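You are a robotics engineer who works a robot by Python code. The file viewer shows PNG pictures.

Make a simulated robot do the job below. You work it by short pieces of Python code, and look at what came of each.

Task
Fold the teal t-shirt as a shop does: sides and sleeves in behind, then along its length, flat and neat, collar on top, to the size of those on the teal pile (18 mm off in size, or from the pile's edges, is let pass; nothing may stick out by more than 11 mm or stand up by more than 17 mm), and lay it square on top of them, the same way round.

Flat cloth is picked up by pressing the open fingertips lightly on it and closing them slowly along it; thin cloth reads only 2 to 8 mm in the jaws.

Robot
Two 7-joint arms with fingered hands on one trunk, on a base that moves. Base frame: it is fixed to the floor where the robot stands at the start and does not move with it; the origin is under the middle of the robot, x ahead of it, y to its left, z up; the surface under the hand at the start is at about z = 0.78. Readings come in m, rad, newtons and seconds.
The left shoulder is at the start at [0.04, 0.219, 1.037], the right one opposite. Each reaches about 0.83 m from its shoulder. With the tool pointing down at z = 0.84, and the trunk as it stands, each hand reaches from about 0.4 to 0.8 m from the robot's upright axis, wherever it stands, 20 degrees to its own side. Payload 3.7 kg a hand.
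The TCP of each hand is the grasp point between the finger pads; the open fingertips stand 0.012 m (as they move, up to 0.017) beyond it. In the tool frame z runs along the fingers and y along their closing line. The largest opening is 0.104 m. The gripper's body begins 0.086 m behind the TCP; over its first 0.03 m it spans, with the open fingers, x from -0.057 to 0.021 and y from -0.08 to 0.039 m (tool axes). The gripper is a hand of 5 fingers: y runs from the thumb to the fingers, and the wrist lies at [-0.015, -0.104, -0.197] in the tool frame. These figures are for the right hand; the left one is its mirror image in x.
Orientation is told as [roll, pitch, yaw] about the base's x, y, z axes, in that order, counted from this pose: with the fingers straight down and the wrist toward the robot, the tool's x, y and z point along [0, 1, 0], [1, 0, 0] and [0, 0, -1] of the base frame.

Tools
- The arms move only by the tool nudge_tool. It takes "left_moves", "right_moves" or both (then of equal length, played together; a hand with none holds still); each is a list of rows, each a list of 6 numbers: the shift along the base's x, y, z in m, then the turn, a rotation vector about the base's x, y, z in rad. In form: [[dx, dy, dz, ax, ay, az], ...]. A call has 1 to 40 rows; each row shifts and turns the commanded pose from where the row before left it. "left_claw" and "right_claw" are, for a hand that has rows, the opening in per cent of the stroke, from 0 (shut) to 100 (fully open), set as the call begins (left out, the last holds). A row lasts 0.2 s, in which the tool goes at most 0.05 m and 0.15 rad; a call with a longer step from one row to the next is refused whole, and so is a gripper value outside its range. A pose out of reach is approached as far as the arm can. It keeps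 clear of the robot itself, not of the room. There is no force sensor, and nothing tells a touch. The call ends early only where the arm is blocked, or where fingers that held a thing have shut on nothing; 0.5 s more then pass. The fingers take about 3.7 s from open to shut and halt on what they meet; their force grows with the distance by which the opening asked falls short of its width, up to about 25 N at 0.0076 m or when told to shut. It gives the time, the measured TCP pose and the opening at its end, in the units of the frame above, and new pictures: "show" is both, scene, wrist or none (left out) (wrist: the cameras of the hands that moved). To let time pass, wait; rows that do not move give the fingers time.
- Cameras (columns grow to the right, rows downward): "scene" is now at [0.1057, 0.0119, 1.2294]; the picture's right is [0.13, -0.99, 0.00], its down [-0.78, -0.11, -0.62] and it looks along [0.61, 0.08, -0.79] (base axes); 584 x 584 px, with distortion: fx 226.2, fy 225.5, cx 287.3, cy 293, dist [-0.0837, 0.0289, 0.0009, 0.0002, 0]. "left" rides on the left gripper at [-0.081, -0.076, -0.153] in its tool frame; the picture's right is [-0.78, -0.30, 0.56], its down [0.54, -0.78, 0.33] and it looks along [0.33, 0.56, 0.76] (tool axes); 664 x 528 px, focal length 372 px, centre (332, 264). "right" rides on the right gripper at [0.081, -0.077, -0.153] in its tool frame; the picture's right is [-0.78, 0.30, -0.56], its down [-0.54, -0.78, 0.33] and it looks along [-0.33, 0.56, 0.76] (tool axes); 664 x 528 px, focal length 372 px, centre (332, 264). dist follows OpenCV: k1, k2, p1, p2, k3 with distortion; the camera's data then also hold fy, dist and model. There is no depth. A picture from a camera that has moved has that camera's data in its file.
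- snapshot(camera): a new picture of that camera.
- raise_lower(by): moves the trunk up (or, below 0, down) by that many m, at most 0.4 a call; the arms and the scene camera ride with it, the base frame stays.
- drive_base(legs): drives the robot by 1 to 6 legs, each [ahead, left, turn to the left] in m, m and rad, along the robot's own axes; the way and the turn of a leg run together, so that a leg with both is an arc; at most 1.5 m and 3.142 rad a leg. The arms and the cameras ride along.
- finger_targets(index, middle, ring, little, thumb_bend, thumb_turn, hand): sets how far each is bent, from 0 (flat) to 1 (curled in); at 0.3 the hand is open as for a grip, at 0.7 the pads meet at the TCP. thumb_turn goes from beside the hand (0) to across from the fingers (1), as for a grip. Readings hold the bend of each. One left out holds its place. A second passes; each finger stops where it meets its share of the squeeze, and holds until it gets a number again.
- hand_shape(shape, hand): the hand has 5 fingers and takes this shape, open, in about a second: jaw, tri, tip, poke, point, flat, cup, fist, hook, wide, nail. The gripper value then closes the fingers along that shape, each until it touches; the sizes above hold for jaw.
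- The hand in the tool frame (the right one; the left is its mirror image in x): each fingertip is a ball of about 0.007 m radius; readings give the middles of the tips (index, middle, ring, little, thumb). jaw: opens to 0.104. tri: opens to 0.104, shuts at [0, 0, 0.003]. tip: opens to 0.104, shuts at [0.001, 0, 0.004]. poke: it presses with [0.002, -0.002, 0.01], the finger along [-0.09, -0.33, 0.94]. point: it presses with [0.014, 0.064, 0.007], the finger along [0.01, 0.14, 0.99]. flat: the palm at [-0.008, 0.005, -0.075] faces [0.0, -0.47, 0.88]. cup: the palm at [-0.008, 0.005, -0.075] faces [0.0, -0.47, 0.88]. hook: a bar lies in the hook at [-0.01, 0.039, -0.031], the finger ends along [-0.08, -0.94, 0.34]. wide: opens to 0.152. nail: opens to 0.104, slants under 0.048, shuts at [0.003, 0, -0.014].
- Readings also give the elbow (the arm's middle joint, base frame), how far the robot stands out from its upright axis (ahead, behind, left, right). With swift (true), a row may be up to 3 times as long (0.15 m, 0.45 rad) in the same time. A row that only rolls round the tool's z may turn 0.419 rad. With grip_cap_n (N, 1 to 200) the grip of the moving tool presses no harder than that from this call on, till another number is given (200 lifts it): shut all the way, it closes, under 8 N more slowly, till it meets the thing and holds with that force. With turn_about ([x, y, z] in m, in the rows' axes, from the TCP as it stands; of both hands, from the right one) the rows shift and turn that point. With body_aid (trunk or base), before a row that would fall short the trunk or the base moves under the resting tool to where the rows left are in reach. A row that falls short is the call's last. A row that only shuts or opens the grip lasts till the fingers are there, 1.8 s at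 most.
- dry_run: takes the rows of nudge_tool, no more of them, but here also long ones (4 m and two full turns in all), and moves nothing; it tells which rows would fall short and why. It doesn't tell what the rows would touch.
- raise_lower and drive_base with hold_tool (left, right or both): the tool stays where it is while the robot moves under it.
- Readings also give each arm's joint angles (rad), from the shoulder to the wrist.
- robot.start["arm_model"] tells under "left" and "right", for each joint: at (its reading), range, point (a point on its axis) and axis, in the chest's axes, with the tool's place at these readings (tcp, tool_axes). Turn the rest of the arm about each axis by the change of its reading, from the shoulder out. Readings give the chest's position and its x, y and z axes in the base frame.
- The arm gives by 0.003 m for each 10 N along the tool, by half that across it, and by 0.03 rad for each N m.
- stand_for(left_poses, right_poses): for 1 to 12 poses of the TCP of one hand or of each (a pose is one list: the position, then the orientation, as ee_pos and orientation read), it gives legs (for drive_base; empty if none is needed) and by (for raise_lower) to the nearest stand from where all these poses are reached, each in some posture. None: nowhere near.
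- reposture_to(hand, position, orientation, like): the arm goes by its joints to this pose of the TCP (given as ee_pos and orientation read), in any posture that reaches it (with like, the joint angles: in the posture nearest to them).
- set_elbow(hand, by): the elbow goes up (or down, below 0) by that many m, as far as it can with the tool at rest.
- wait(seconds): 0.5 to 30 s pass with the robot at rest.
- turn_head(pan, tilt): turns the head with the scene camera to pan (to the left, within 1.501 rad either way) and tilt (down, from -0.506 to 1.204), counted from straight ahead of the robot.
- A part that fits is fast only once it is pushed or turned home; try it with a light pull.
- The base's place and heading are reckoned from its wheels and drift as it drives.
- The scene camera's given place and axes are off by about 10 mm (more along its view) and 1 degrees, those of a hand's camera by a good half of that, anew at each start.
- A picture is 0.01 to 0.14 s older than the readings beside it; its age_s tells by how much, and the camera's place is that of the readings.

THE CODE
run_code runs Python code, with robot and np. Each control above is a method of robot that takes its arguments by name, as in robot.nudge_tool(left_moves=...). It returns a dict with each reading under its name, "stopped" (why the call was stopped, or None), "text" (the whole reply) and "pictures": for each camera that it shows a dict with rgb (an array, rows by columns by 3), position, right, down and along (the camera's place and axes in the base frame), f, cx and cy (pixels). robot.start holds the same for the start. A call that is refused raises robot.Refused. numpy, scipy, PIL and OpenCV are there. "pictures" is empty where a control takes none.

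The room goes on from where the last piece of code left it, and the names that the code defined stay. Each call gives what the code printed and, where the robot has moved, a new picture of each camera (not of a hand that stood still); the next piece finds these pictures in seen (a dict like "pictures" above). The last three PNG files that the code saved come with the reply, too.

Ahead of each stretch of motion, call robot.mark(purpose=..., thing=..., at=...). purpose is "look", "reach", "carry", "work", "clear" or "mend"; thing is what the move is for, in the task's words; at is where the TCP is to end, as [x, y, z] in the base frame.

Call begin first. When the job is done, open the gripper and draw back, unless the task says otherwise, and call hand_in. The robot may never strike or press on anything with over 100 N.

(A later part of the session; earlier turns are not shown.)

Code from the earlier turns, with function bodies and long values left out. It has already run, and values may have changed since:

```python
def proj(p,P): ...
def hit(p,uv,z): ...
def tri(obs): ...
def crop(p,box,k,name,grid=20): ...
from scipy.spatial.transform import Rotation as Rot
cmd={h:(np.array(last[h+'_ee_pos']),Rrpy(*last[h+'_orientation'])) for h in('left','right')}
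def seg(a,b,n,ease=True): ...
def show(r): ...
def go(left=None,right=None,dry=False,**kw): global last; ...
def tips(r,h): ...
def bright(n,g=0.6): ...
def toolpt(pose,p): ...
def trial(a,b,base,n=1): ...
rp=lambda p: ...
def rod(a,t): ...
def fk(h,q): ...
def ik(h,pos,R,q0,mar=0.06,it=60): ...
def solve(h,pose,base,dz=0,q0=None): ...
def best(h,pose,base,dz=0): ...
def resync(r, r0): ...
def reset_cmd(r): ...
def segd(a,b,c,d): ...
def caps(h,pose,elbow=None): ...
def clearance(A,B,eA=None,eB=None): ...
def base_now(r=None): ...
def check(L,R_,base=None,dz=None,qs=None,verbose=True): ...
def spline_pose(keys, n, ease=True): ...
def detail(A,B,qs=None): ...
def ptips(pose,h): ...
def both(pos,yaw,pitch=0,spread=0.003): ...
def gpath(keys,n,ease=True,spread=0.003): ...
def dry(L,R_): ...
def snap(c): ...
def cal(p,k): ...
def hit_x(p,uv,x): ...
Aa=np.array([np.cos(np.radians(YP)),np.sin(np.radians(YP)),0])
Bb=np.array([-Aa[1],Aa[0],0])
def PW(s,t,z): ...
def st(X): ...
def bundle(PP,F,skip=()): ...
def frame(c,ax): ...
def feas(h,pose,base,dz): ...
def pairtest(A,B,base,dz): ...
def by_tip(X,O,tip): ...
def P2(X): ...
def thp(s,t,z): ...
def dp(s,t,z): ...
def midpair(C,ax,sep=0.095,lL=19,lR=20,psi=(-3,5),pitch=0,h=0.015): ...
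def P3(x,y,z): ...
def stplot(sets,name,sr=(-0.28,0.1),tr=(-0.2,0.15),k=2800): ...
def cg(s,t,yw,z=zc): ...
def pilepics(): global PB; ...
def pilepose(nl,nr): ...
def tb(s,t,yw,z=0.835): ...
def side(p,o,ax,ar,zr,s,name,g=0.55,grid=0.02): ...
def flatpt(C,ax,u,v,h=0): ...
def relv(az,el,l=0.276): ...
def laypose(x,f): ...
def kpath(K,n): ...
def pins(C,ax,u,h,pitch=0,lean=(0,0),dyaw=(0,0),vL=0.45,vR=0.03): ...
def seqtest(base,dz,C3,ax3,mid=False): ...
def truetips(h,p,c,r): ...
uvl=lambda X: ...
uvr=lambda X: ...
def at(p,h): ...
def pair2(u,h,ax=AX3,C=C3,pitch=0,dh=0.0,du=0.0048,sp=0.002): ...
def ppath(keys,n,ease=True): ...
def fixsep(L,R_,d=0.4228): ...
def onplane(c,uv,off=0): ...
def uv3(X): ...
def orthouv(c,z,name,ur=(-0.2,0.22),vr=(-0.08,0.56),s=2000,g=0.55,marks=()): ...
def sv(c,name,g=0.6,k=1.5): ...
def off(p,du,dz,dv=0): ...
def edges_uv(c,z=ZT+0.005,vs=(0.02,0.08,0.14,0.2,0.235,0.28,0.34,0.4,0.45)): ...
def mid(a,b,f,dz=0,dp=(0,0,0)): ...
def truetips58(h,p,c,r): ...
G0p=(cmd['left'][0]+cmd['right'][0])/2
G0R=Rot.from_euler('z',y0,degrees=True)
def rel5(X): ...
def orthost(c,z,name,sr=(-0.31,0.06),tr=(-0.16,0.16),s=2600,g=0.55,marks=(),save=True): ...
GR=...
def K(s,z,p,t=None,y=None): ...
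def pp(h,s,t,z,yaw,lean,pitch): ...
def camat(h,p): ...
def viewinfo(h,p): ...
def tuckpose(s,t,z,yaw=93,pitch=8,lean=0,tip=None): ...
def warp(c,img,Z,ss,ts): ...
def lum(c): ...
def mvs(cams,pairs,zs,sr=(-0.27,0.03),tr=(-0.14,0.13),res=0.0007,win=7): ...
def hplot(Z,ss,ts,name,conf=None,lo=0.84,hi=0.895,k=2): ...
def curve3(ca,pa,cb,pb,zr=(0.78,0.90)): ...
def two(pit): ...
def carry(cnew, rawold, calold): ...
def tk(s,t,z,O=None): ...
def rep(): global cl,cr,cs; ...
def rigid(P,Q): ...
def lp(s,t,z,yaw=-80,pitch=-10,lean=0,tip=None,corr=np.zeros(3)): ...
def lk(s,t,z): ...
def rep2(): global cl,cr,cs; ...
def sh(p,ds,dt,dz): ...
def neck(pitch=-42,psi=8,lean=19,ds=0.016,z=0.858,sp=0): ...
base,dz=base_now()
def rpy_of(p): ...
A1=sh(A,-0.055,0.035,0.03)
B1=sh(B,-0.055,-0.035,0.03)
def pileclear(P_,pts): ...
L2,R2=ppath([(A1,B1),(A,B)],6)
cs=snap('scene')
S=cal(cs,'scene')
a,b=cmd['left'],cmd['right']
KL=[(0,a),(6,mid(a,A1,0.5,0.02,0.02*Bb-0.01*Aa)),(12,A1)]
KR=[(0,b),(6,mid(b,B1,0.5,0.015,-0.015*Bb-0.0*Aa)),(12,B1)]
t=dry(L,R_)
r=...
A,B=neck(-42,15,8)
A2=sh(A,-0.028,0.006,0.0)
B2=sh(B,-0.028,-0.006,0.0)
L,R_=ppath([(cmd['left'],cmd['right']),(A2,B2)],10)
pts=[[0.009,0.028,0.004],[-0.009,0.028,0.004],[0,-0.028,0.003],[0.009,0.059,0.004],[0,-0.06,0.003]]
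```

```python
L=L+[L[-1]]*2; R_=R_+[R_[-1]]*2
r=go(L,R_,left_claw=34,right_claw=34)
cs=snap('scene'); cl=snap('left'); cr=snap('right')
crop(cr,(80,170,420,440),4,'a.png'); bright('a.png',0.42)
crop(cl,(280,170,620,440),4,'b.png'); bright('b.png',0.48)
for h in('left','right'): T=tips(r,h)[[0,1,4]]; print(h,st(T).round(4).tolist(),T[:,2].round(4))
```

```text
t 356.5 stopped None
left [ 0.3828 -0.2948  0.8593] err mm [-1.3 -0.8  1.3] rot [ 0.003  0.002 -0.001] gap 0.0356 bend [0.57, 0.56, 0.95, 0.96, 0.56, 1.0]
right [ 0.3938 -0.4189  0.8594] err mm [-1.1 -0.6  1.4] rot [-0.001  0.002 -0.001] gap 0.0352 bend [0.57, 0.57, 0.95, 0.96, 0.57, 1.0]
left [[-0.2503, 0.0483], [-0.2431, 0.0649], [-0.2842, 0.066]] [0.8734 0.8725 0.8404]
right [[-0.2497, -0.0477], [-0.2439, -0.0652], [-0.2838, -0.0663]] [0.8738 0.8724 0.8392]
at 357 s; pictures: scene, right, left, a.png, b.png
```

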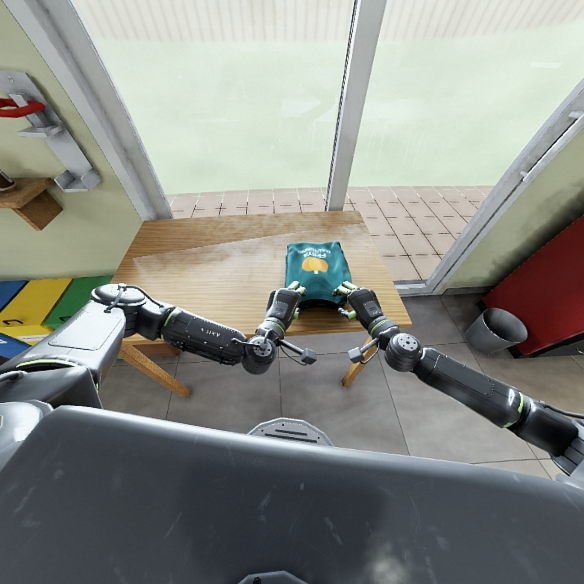

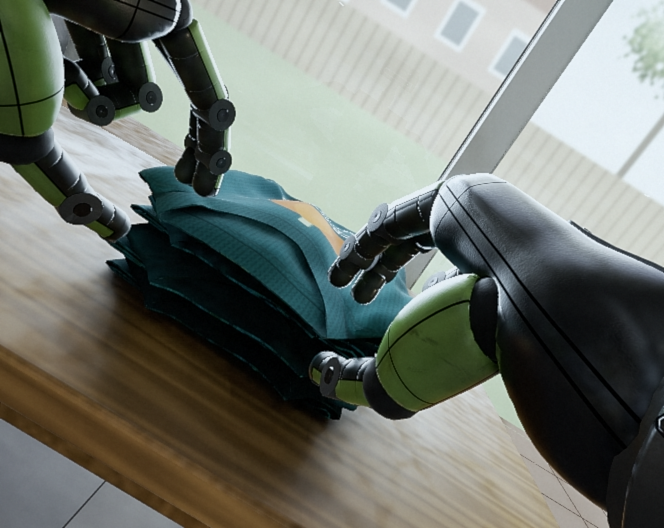

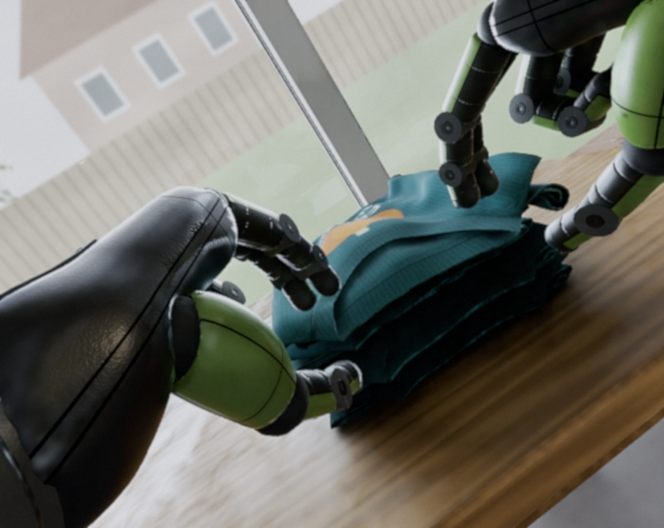

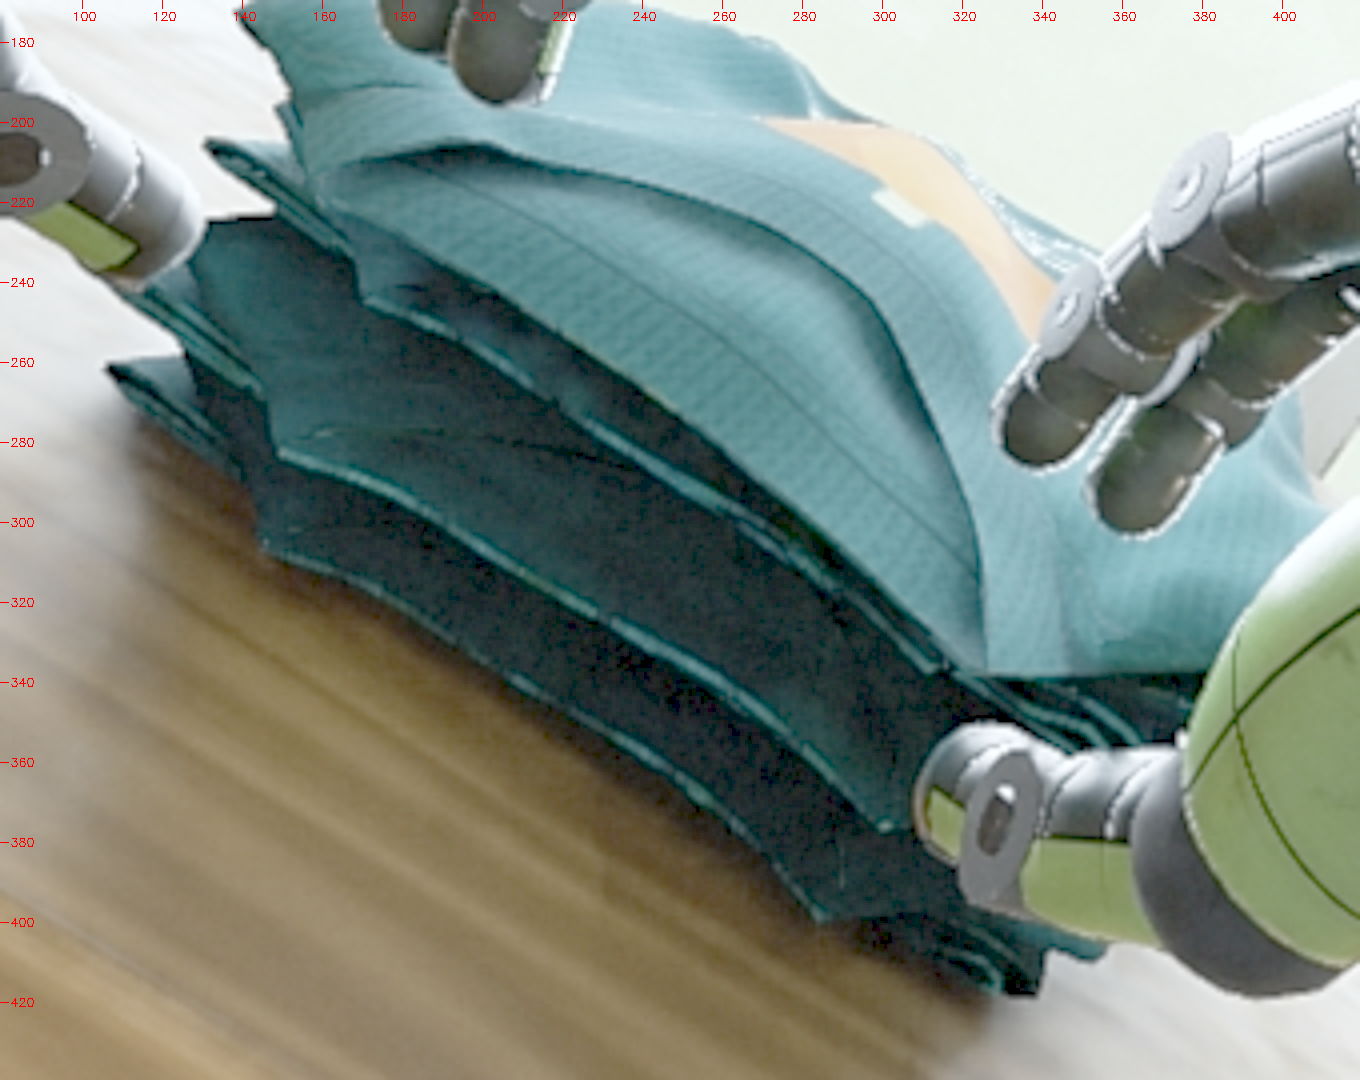

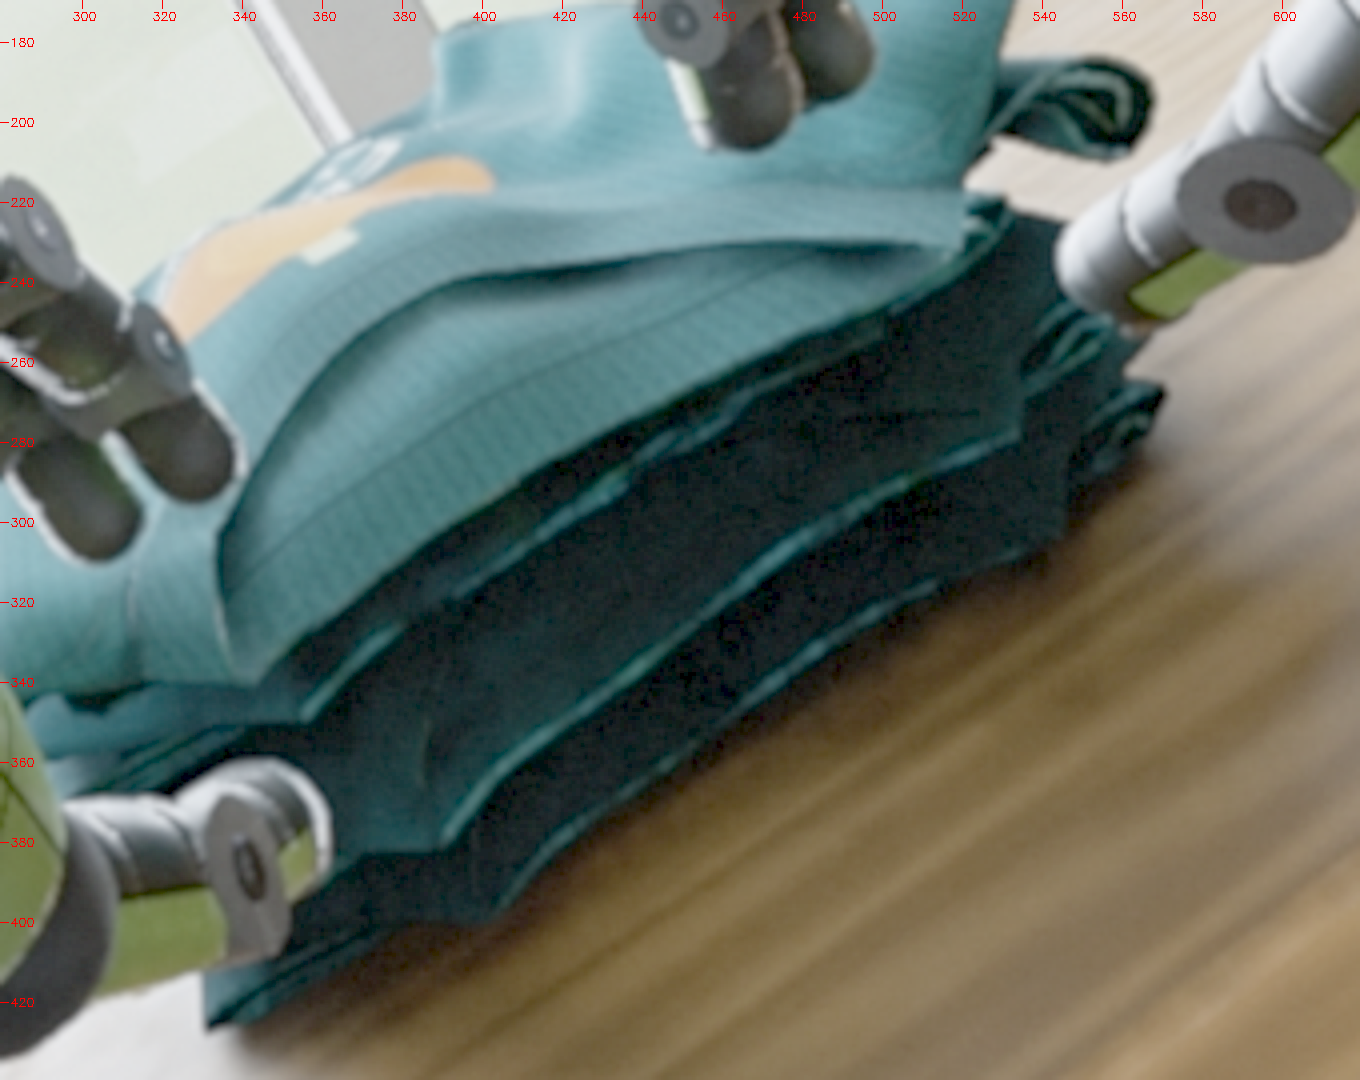

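```python
F5={'LN':((158,220),(342,341)),'RN':((325,338),(519,231)),'p1LN':((170,245),(356,349)),'p2LN':((149,283),(390,381)),'p2RN':((300,377),(535,278)),'p3LN':((145,306),(403,400)),'p3RN':((284,399),(545,303)),
'Lt':((118,226),(348,372)),'Li':((205,182),(326,282)),'Lm':((185,171),(303,297)),'Ri':((340,274),(467,195)),'Rm':((365,291),(487,183)),'Rt':((323,365),(555,236))}
F5={n:{'R':a,'L':b} for n,(a,b) in F5.items()}
B5,sol=bundle({'R':cal(cr,'right'),'L':cal(cl,'left')},F5); print(sol.cost,(sol.x[:12]*1000).round(1))
X5={}
for n in F5:
    X,e=tri([(B5[k],uv) for k,uv in F5[n].items()]); X5[n]=X; print(n,st(X).round(4),X[2].round(4),(np.array(e)*1000).round(1))
print('p1RN',st(hit(B5['R'],(311,337),X5['p1LN'][2])))
```

```text
3.5743107378619574 [-2.2 -0.1 -0.5 -1.   3.6  2.   2.2  0.1  0.5  0.9 -3.6 -1.6]
LN [-0.2502  0.058 ] 0.8492 [0.1 0.1]
RN [-0.2544 -0.0553] 0.8472 [0.5 0.5]
p1LN [-0.2297  0.055 ] 0.8311 [0.1 0.1]
p2LN [-0.2466  0.0482] 0.8111 [0.2 0.2]
p2RN [-0.2445 -0.0565] 0.813 [0.2 0.2]
p3LN [-0.2379  0.048 ] 0.7905 [0.6 0.6]
p3RN [-0.2427 -0.0561] 0.7941 [0. 0.]
Lt [-0.2741  0.0625] 0.8446 [0. 0.]
Li [-0.2422  0.0478] 0.88 [0.1 0.1]
Lm [-0.2373  0.0632] 0.8783 [0.4 0.4]
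Ri [-0.2448 -0.0433] 0.8784 [0.3 0.3]
Rm [-0.237  -0.0604] 0.8759 [0.4 0.4]
Rt [-0.2727 -0.0606] 0.8426 [0.4 0.4]
p1RN [-0.22907726 -0.04953223]
at 357 s; pictures: none, as the robot has not moved
```

```python
a,b=cmd['left'],cmd['right']
a1=sh(a,0.032,-0.003,-0.0095); b1=sh(b,0.0295,0.003,-0.0085)
L=spline_pose([(0,a),(1,sh(a,0.010,-0.002,-0.009)),(2.5,a1)],7); R_=spline_pose([(0,b),(1,sh(b,0.008,0.002,-0.008)),(2.5,b1)],7)
t=dry(L,R_); print(t)
if t.startswith('every row'):
    robot.mark(purpose='mend',thing='teal t-shirt (neck points)',at=[float(x) for x in a1[0]])
    r=go(L,R_)
    cl=snap('left'); cr=snap('right')
    crop(cr,(80,170,420,440),4,'a.png'); bright('a.png',0.42)
    crop(cl,(280,170,620,440),4,'b.png'); bright('b.png',0.48)
```

```text
every row is in reach
t 358.3 stopped None
left [ 0.4152 -0.2945  0.8496] err mm [-1.1 -0.4  1.1] rot [0.003 0.002 0.001] gap 0.0356 bend [0.57, 0.56, 0.95, 0.96, 0.56, 1.0]
right [ 0.4222 -0.4131  0.8507] err mm [-1.8 -0.5  1.2] rot [-0.     0.003 -0.001] gap 0.0352 bend [0.57, 0.57, 0.95, 0.96, 0.57, 1.0]
at 358 s; pictures: scene, right, left, a.png, b.png
```

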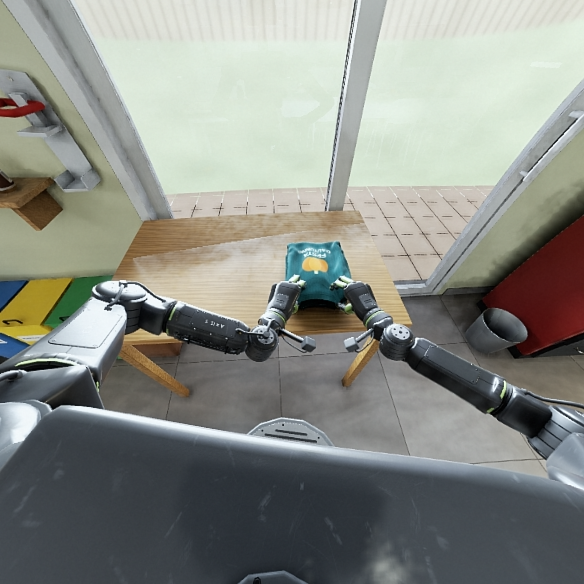

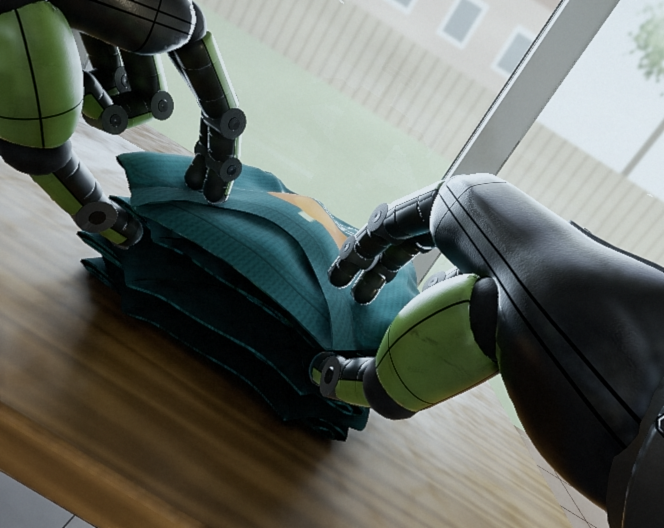

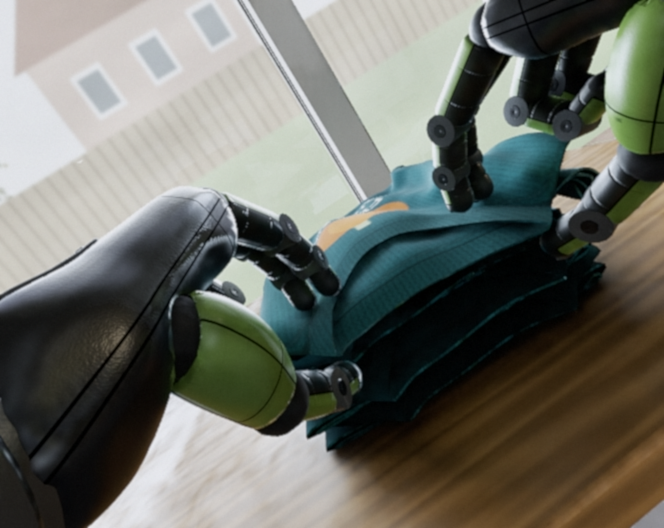

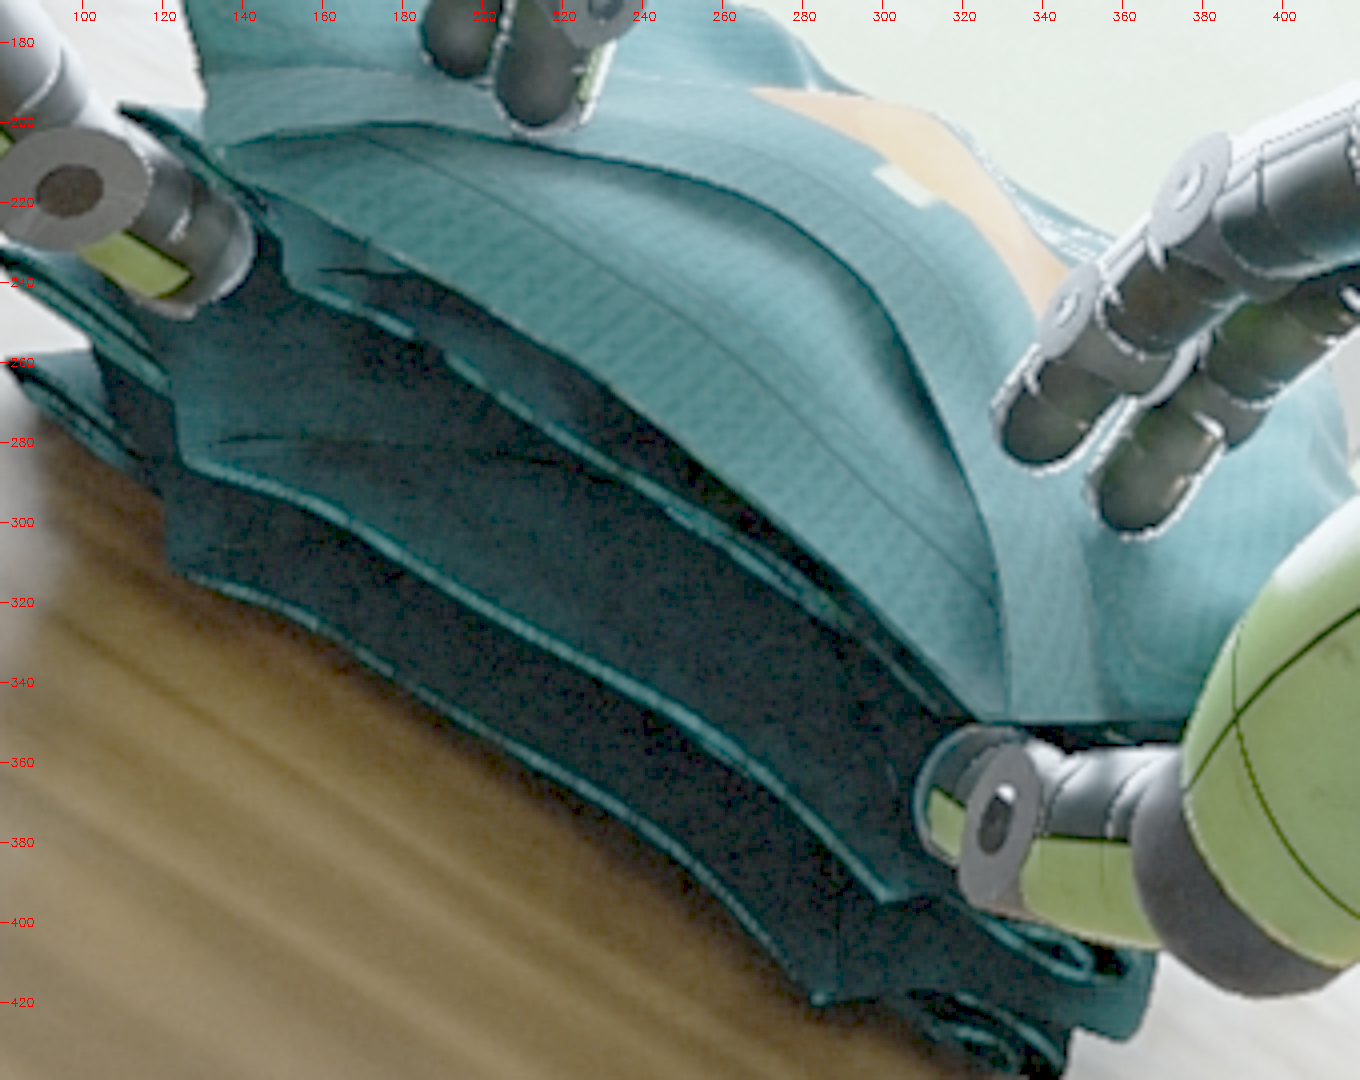

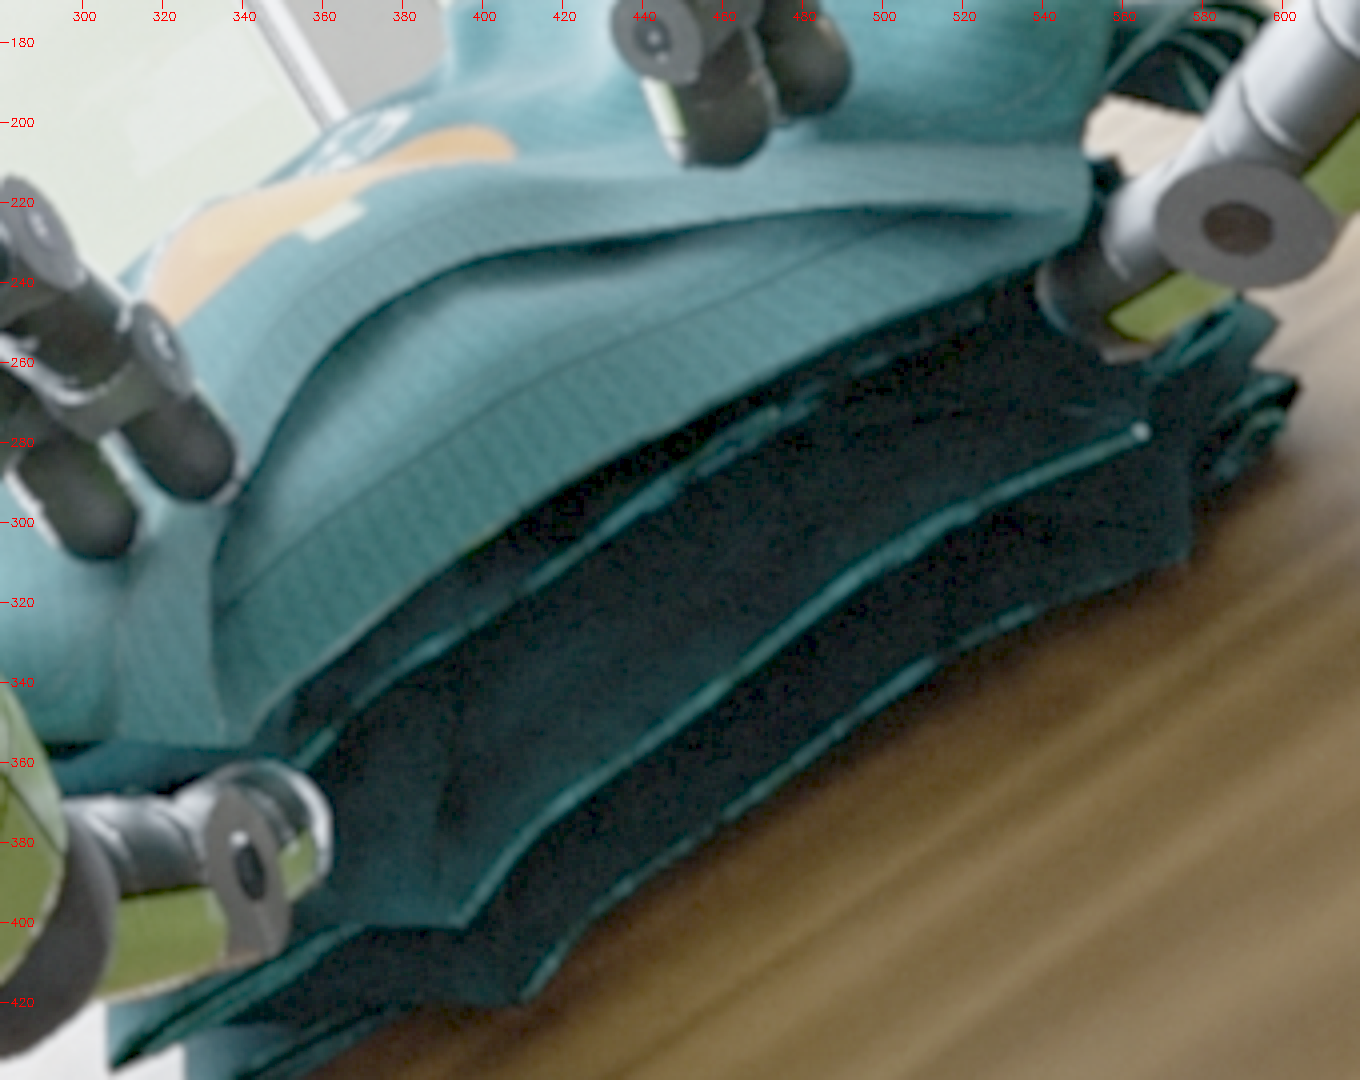

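```python
a,b=cmd['left'],cmd['right']
L=seg(a,sh(a,-0.010,0.003,0.004),6)+[sh(a,-0.010,0.003,0.004)]*2; R_=seg(b,sh(b,-0.010,-0.003,0.004),6)+[sh(b,-0.010,-0.003,0.004)]*2
r=go(L,R_,left_claw=0,right_claw=0)
for h in('left','right'): print(h,np.array(r[h+'_fingertips'])[[0,1,4]].tolist())
```

```text
t 360.3 stopped None
left [ 0.4048 -0.2924  0.8554] err mm [-1.2 -0.4  2.9] rot [ 0.001 -0.003  0.001] gap 0.0 bend [0.7, 0.7, 0.97, 0.98, 0.7, 1.0]
right [ 0.4131 -0.4172  0.8555] err mm [-1.2 -0.7  2. ] rot [-0.     0.002 -0.002] gap 0.0 bend [0.69, 0.7, 0.95, 0.96, 0.7, 1.0]
left [[-0.0098, 0.0022, 0.0043], [0.0075, 0.004, 0.0053], [-0.0019, -0.0108, 0.0037]]
right [[0.009, 0.0035, 0.0038], [-0.0082, 0.004, 0.006], [0.0003, -0.0098, 0.0051]]
at 360 s; pictures: scene, right, left
```

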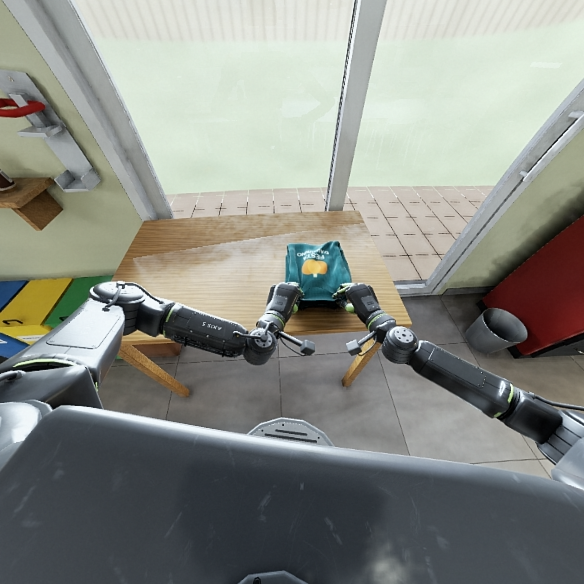

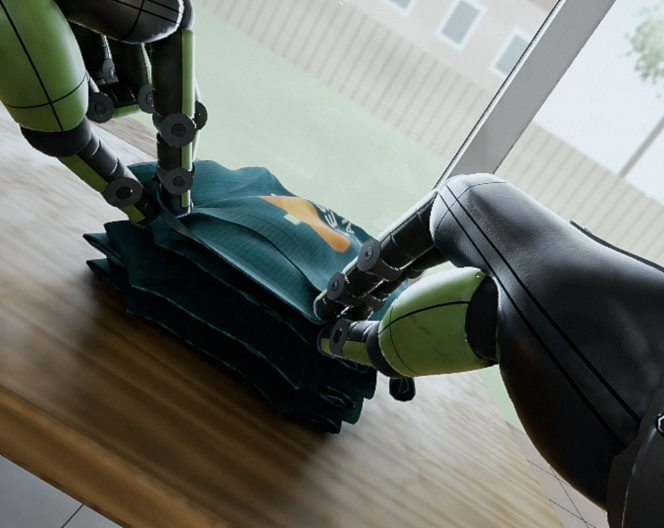

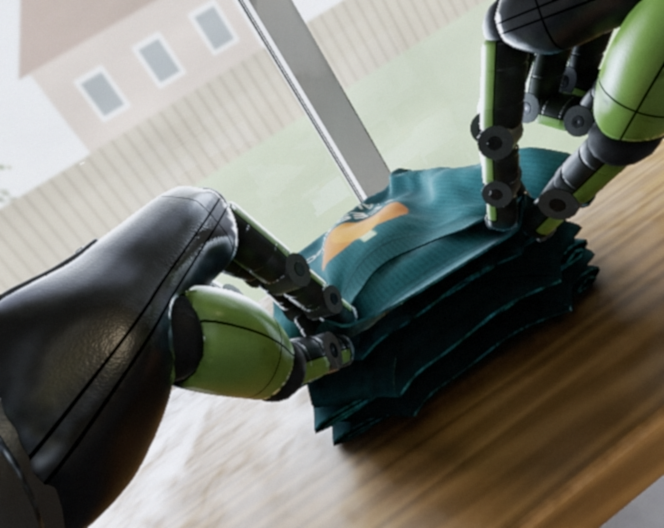

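```python
def setgrip(yaw):
    global G0p,G0R,GR
    G0p=(cmd['left'][0]+cmd['right'][0])/2; G0R=Rot.from_euler('z',yaw,degrees=True)
    GR={h:(G0R.inv().apply(cmd[h][0]-G0p),G0R.inv()*cmd[h][1]) for h in cmd}
setgrip(5.2)
L,R_=gpath([(G0p,5.2,0),(G0p+[0,0,0.10]+0.012*Aa,5.2,0)],8,spread=0)
t=dry(L,R_); print(t)
if t.startswith('every row'):
    robot.mark(purpose='mend',thing='teal t-shirt (refold)',at=[float(x) for x in L[-1][0]])
    r=go(L,R_)
```

```text
every row is in reach
t 363.7 stopped None
left [ 0.4165 -0.2915  0.9537] err mm [-1.5 -0.6  1.2] rot [ 0.002  0.002 -0.   ] gap 0.0 bend [0.7, 0.71, 1.0, 1.0, 0.7, 1.0]
right [ 0.4247 -0.4155  0.9551] err mm [-1.5 -0.   1.6] rot [ 0.     0.002 -0.001] gap 0.0 bend [0.71, 0.7, 1.0, 1.0, 0.7, 1.0]
at 364 s; pictures: scene, right, left
```

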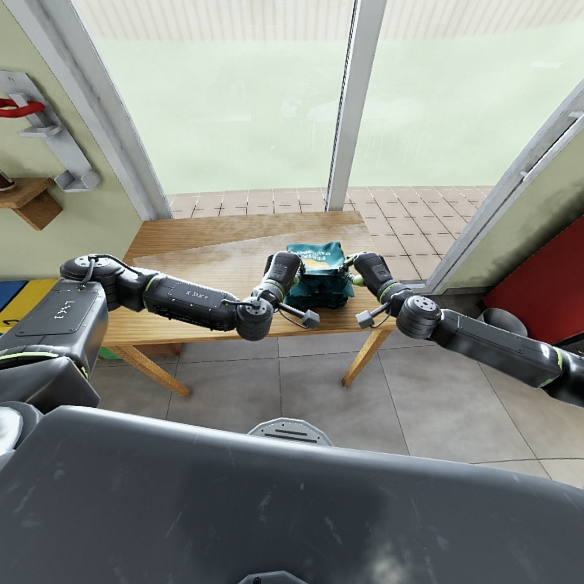

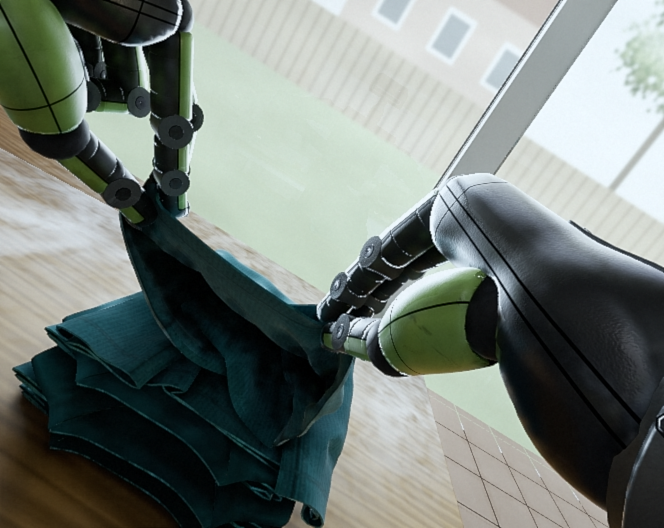

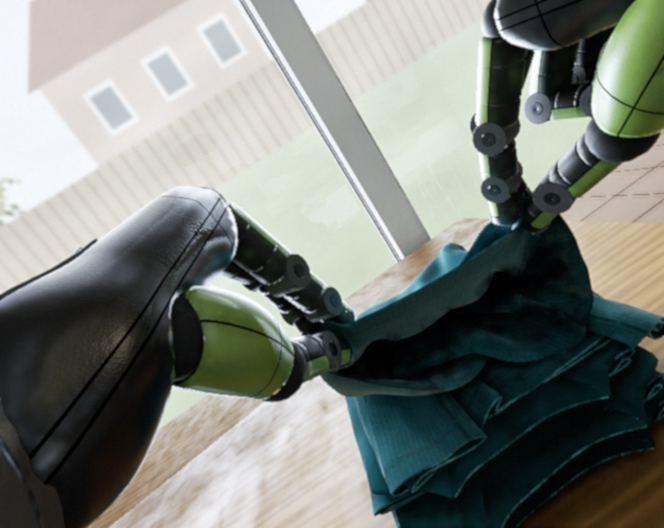

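```python
cl=snap('left'); cr=snap('right')
crop(cr,(0,190,380,528),3,'a.png'); bright('a.png',0.4)
crop(cl,(310,200,664,528),3,'b.png'); bright('b.png',0.45)
```

```text
at 364 s; pictures: a.png, b.png
```

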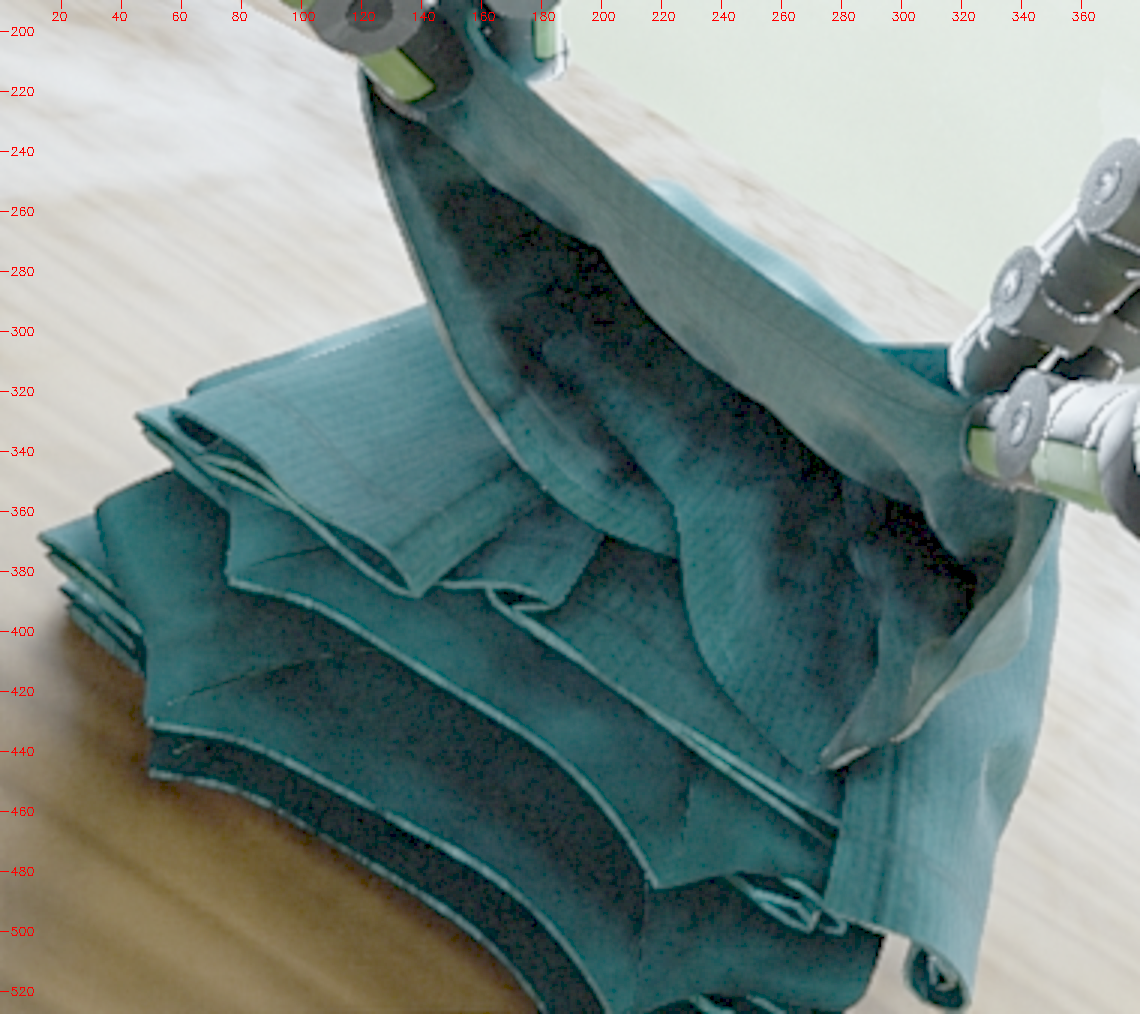

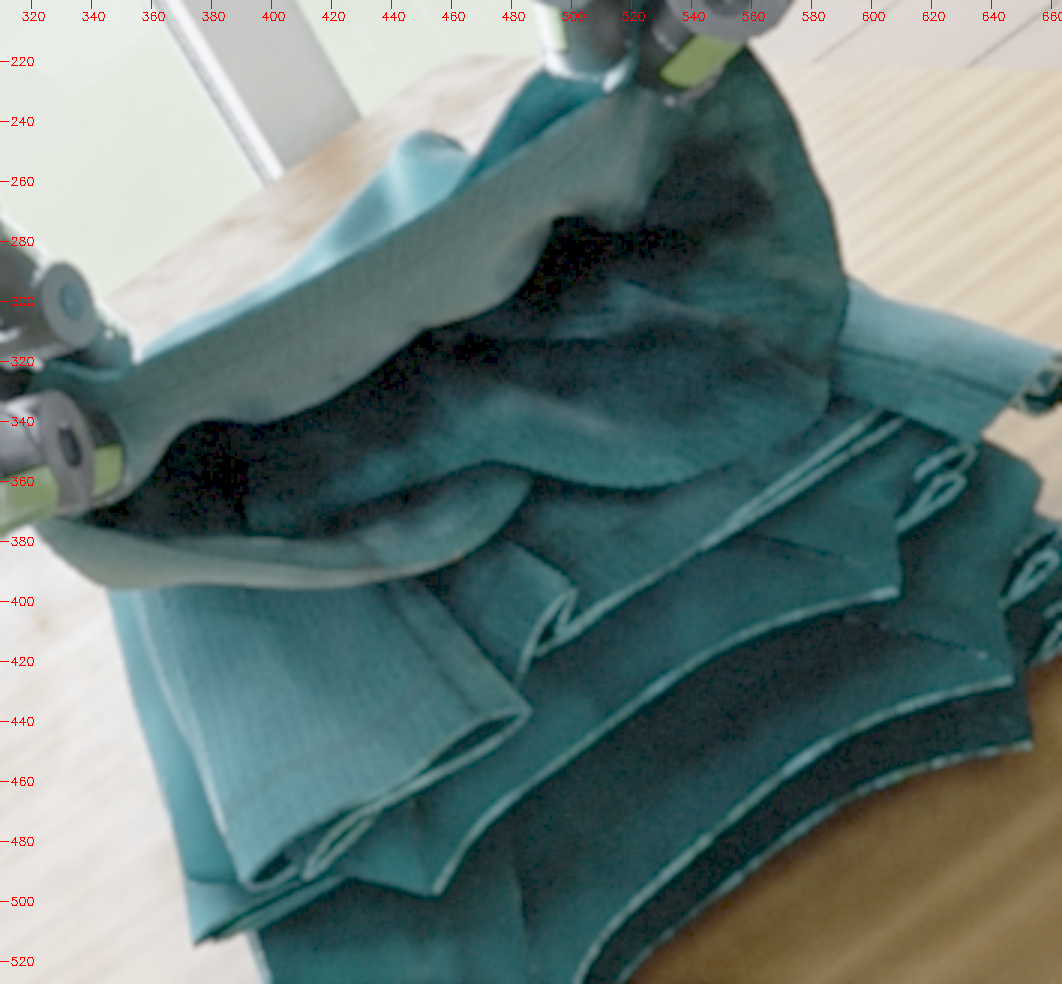

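```python
import inspect
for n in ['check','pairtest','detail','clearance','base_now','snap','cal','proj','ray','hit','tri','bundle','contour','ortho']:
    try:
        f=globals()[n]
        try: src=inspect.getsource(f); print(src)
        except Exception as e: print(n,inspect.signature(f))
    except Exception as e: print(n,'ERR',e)
S=snap('scene');L=snap('left');Rr=snap('right')
sv(S,'s.png',k=1.8);sv(L,'l.png');sv(Rr,'r.png')
```

```text
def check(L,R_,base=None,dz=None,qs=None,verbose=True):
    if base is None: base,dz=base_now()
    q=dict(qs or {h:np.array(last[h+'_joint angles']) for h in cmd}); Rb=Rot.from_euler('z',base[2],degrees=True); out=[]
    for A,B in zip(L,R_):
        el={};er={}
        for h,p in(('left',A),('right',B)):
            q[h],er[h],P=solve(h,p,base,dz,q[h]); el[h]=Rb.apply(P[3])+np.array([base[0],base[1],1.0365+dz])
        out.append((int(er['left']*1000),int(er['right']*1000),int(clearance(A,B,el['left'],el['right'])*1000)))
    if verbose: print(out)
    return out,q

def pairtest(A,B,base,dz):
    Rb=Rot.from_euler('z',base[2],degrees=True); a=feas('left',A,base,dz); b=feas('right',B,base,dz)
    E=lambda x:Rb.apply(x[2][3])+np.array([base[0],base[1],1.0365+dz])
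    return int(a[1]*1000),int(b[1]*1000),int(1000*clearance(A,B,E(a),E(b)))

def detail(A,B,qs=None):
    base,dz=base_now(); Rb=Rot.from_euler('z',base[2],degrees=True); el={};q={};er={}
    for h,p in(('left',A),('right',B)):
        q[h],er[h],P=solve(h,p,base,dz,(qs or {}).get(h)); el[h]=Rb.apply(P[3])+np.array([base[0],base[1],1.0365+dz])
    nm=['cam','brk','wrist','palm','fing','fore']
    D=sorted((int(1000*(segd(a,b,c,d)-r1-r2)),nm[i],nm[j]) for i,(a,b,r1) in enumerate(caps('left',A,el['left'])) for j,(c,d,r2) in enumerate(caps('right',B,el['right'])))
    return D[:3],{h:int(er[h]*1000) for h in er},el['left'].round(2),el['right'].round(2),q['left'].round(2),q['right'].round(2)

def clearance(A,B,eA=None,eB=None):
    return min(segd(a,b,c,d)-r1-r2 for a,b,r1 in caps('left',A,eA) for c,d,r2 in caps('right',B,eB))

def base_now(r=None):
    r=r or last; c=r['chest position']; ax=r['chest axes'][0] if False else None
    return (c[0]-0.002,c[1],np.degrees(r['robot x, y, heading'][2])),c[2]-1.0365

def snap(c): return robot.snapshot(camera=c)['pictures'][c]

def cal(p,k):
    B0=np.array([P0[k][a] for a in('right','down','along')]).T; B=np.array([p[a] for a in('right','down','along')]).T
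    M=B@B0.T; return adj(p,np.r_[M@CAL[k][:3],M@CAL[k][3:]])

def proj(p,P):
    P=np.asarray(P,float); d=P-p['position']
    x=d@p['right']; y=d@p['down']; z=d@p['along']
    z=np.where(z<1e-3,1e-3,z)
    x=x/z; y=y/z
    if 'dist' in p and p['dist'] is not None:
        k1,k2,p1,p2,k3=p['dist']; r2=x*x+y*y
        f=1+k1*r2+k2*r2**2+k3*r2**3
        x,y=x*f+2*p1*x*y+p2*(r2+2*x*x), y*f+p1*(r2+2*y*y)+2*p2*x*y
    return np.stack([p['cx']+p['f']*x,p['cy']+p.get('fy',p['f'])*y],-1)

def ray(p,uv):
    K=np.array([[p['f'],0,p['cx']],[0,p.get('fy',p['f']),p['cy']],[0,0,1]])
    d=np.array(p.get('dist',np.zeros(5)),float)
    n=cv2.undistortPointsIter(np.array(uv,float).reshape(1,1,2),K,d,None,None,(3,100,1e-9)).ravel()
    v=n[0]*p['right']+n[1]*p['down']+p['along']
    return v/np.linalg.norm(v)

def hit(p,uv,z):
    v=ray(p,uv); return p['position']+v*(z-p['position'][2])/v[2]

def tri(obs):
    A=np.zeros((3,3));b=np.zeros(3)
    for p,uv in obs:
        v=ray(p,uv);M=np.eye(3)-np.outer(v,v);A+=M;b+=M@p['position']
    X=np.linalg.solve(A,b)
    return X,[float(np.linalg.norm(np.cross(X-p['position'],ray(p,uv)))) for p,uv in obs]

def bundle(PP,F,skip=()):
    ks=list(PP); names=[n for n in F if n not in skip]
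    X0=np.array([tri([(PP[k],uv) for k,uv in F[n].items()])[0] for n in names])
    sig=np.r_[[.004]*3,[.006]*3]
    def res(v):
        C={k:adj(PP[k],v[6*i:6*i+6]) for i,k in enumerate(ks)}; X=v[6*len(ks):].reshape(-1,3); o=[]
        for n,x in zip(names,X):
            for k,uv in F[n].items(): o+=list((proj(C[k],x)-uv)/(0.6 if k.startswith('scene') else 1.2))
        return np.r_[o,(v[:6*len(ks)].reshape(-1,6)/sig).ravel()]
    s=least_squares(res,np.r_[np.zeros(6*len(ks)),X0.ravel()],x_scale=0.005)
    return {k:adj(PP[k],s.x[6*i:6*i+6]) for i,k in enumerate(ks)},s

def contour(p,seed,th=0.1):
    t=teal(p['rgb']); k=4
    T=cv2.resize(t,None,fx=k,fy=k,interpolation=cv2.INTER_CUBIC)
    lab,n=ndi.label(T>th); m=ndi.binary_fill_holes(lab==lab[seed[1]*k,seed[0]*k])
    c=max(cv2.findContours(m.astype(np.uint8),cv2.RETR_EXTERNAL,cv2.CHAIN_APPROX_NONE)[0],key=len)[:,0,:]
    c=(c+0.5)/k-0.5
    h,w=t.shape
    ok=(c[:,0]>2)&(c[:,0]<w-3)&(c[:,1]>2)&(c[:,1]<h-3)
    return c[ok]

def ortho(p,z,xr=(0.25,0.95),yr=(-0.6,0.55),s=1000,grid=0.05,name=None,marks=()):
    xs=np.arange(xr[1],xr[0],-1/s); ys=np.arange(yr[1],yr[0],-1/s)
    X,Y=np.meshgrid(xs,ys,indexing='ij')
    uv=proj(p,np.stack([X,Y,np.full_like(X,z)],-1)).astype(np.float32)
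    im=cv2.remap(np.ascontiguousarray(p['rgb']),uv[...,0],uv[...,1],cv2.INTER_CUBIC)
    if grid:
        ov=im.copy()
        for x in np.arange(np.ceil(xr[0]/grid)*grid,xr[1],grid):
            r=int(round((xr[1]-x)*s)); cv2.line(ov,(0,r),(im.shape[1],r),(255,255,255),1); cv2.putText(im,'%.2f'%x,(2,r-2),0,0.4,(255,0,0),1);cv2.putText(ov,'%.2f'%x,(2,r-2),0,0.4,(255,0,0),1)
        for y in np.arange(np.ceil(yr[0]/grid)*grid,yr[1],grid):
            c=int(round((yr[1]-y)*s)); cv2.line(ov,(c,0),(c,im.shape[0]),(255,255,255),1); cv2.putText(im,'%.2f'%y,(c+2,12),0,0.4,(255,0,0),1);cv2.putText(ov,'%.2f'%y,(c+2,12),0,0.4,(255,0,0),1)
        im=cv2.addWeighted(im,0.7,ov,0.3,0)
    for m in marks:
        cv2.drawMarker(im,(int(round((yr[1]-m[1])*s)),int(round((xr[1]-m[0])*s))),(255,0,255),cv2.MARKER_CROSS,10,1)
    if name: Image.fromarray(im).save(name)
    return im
at 364 s; pictures: s.png, l.png, r.png
```

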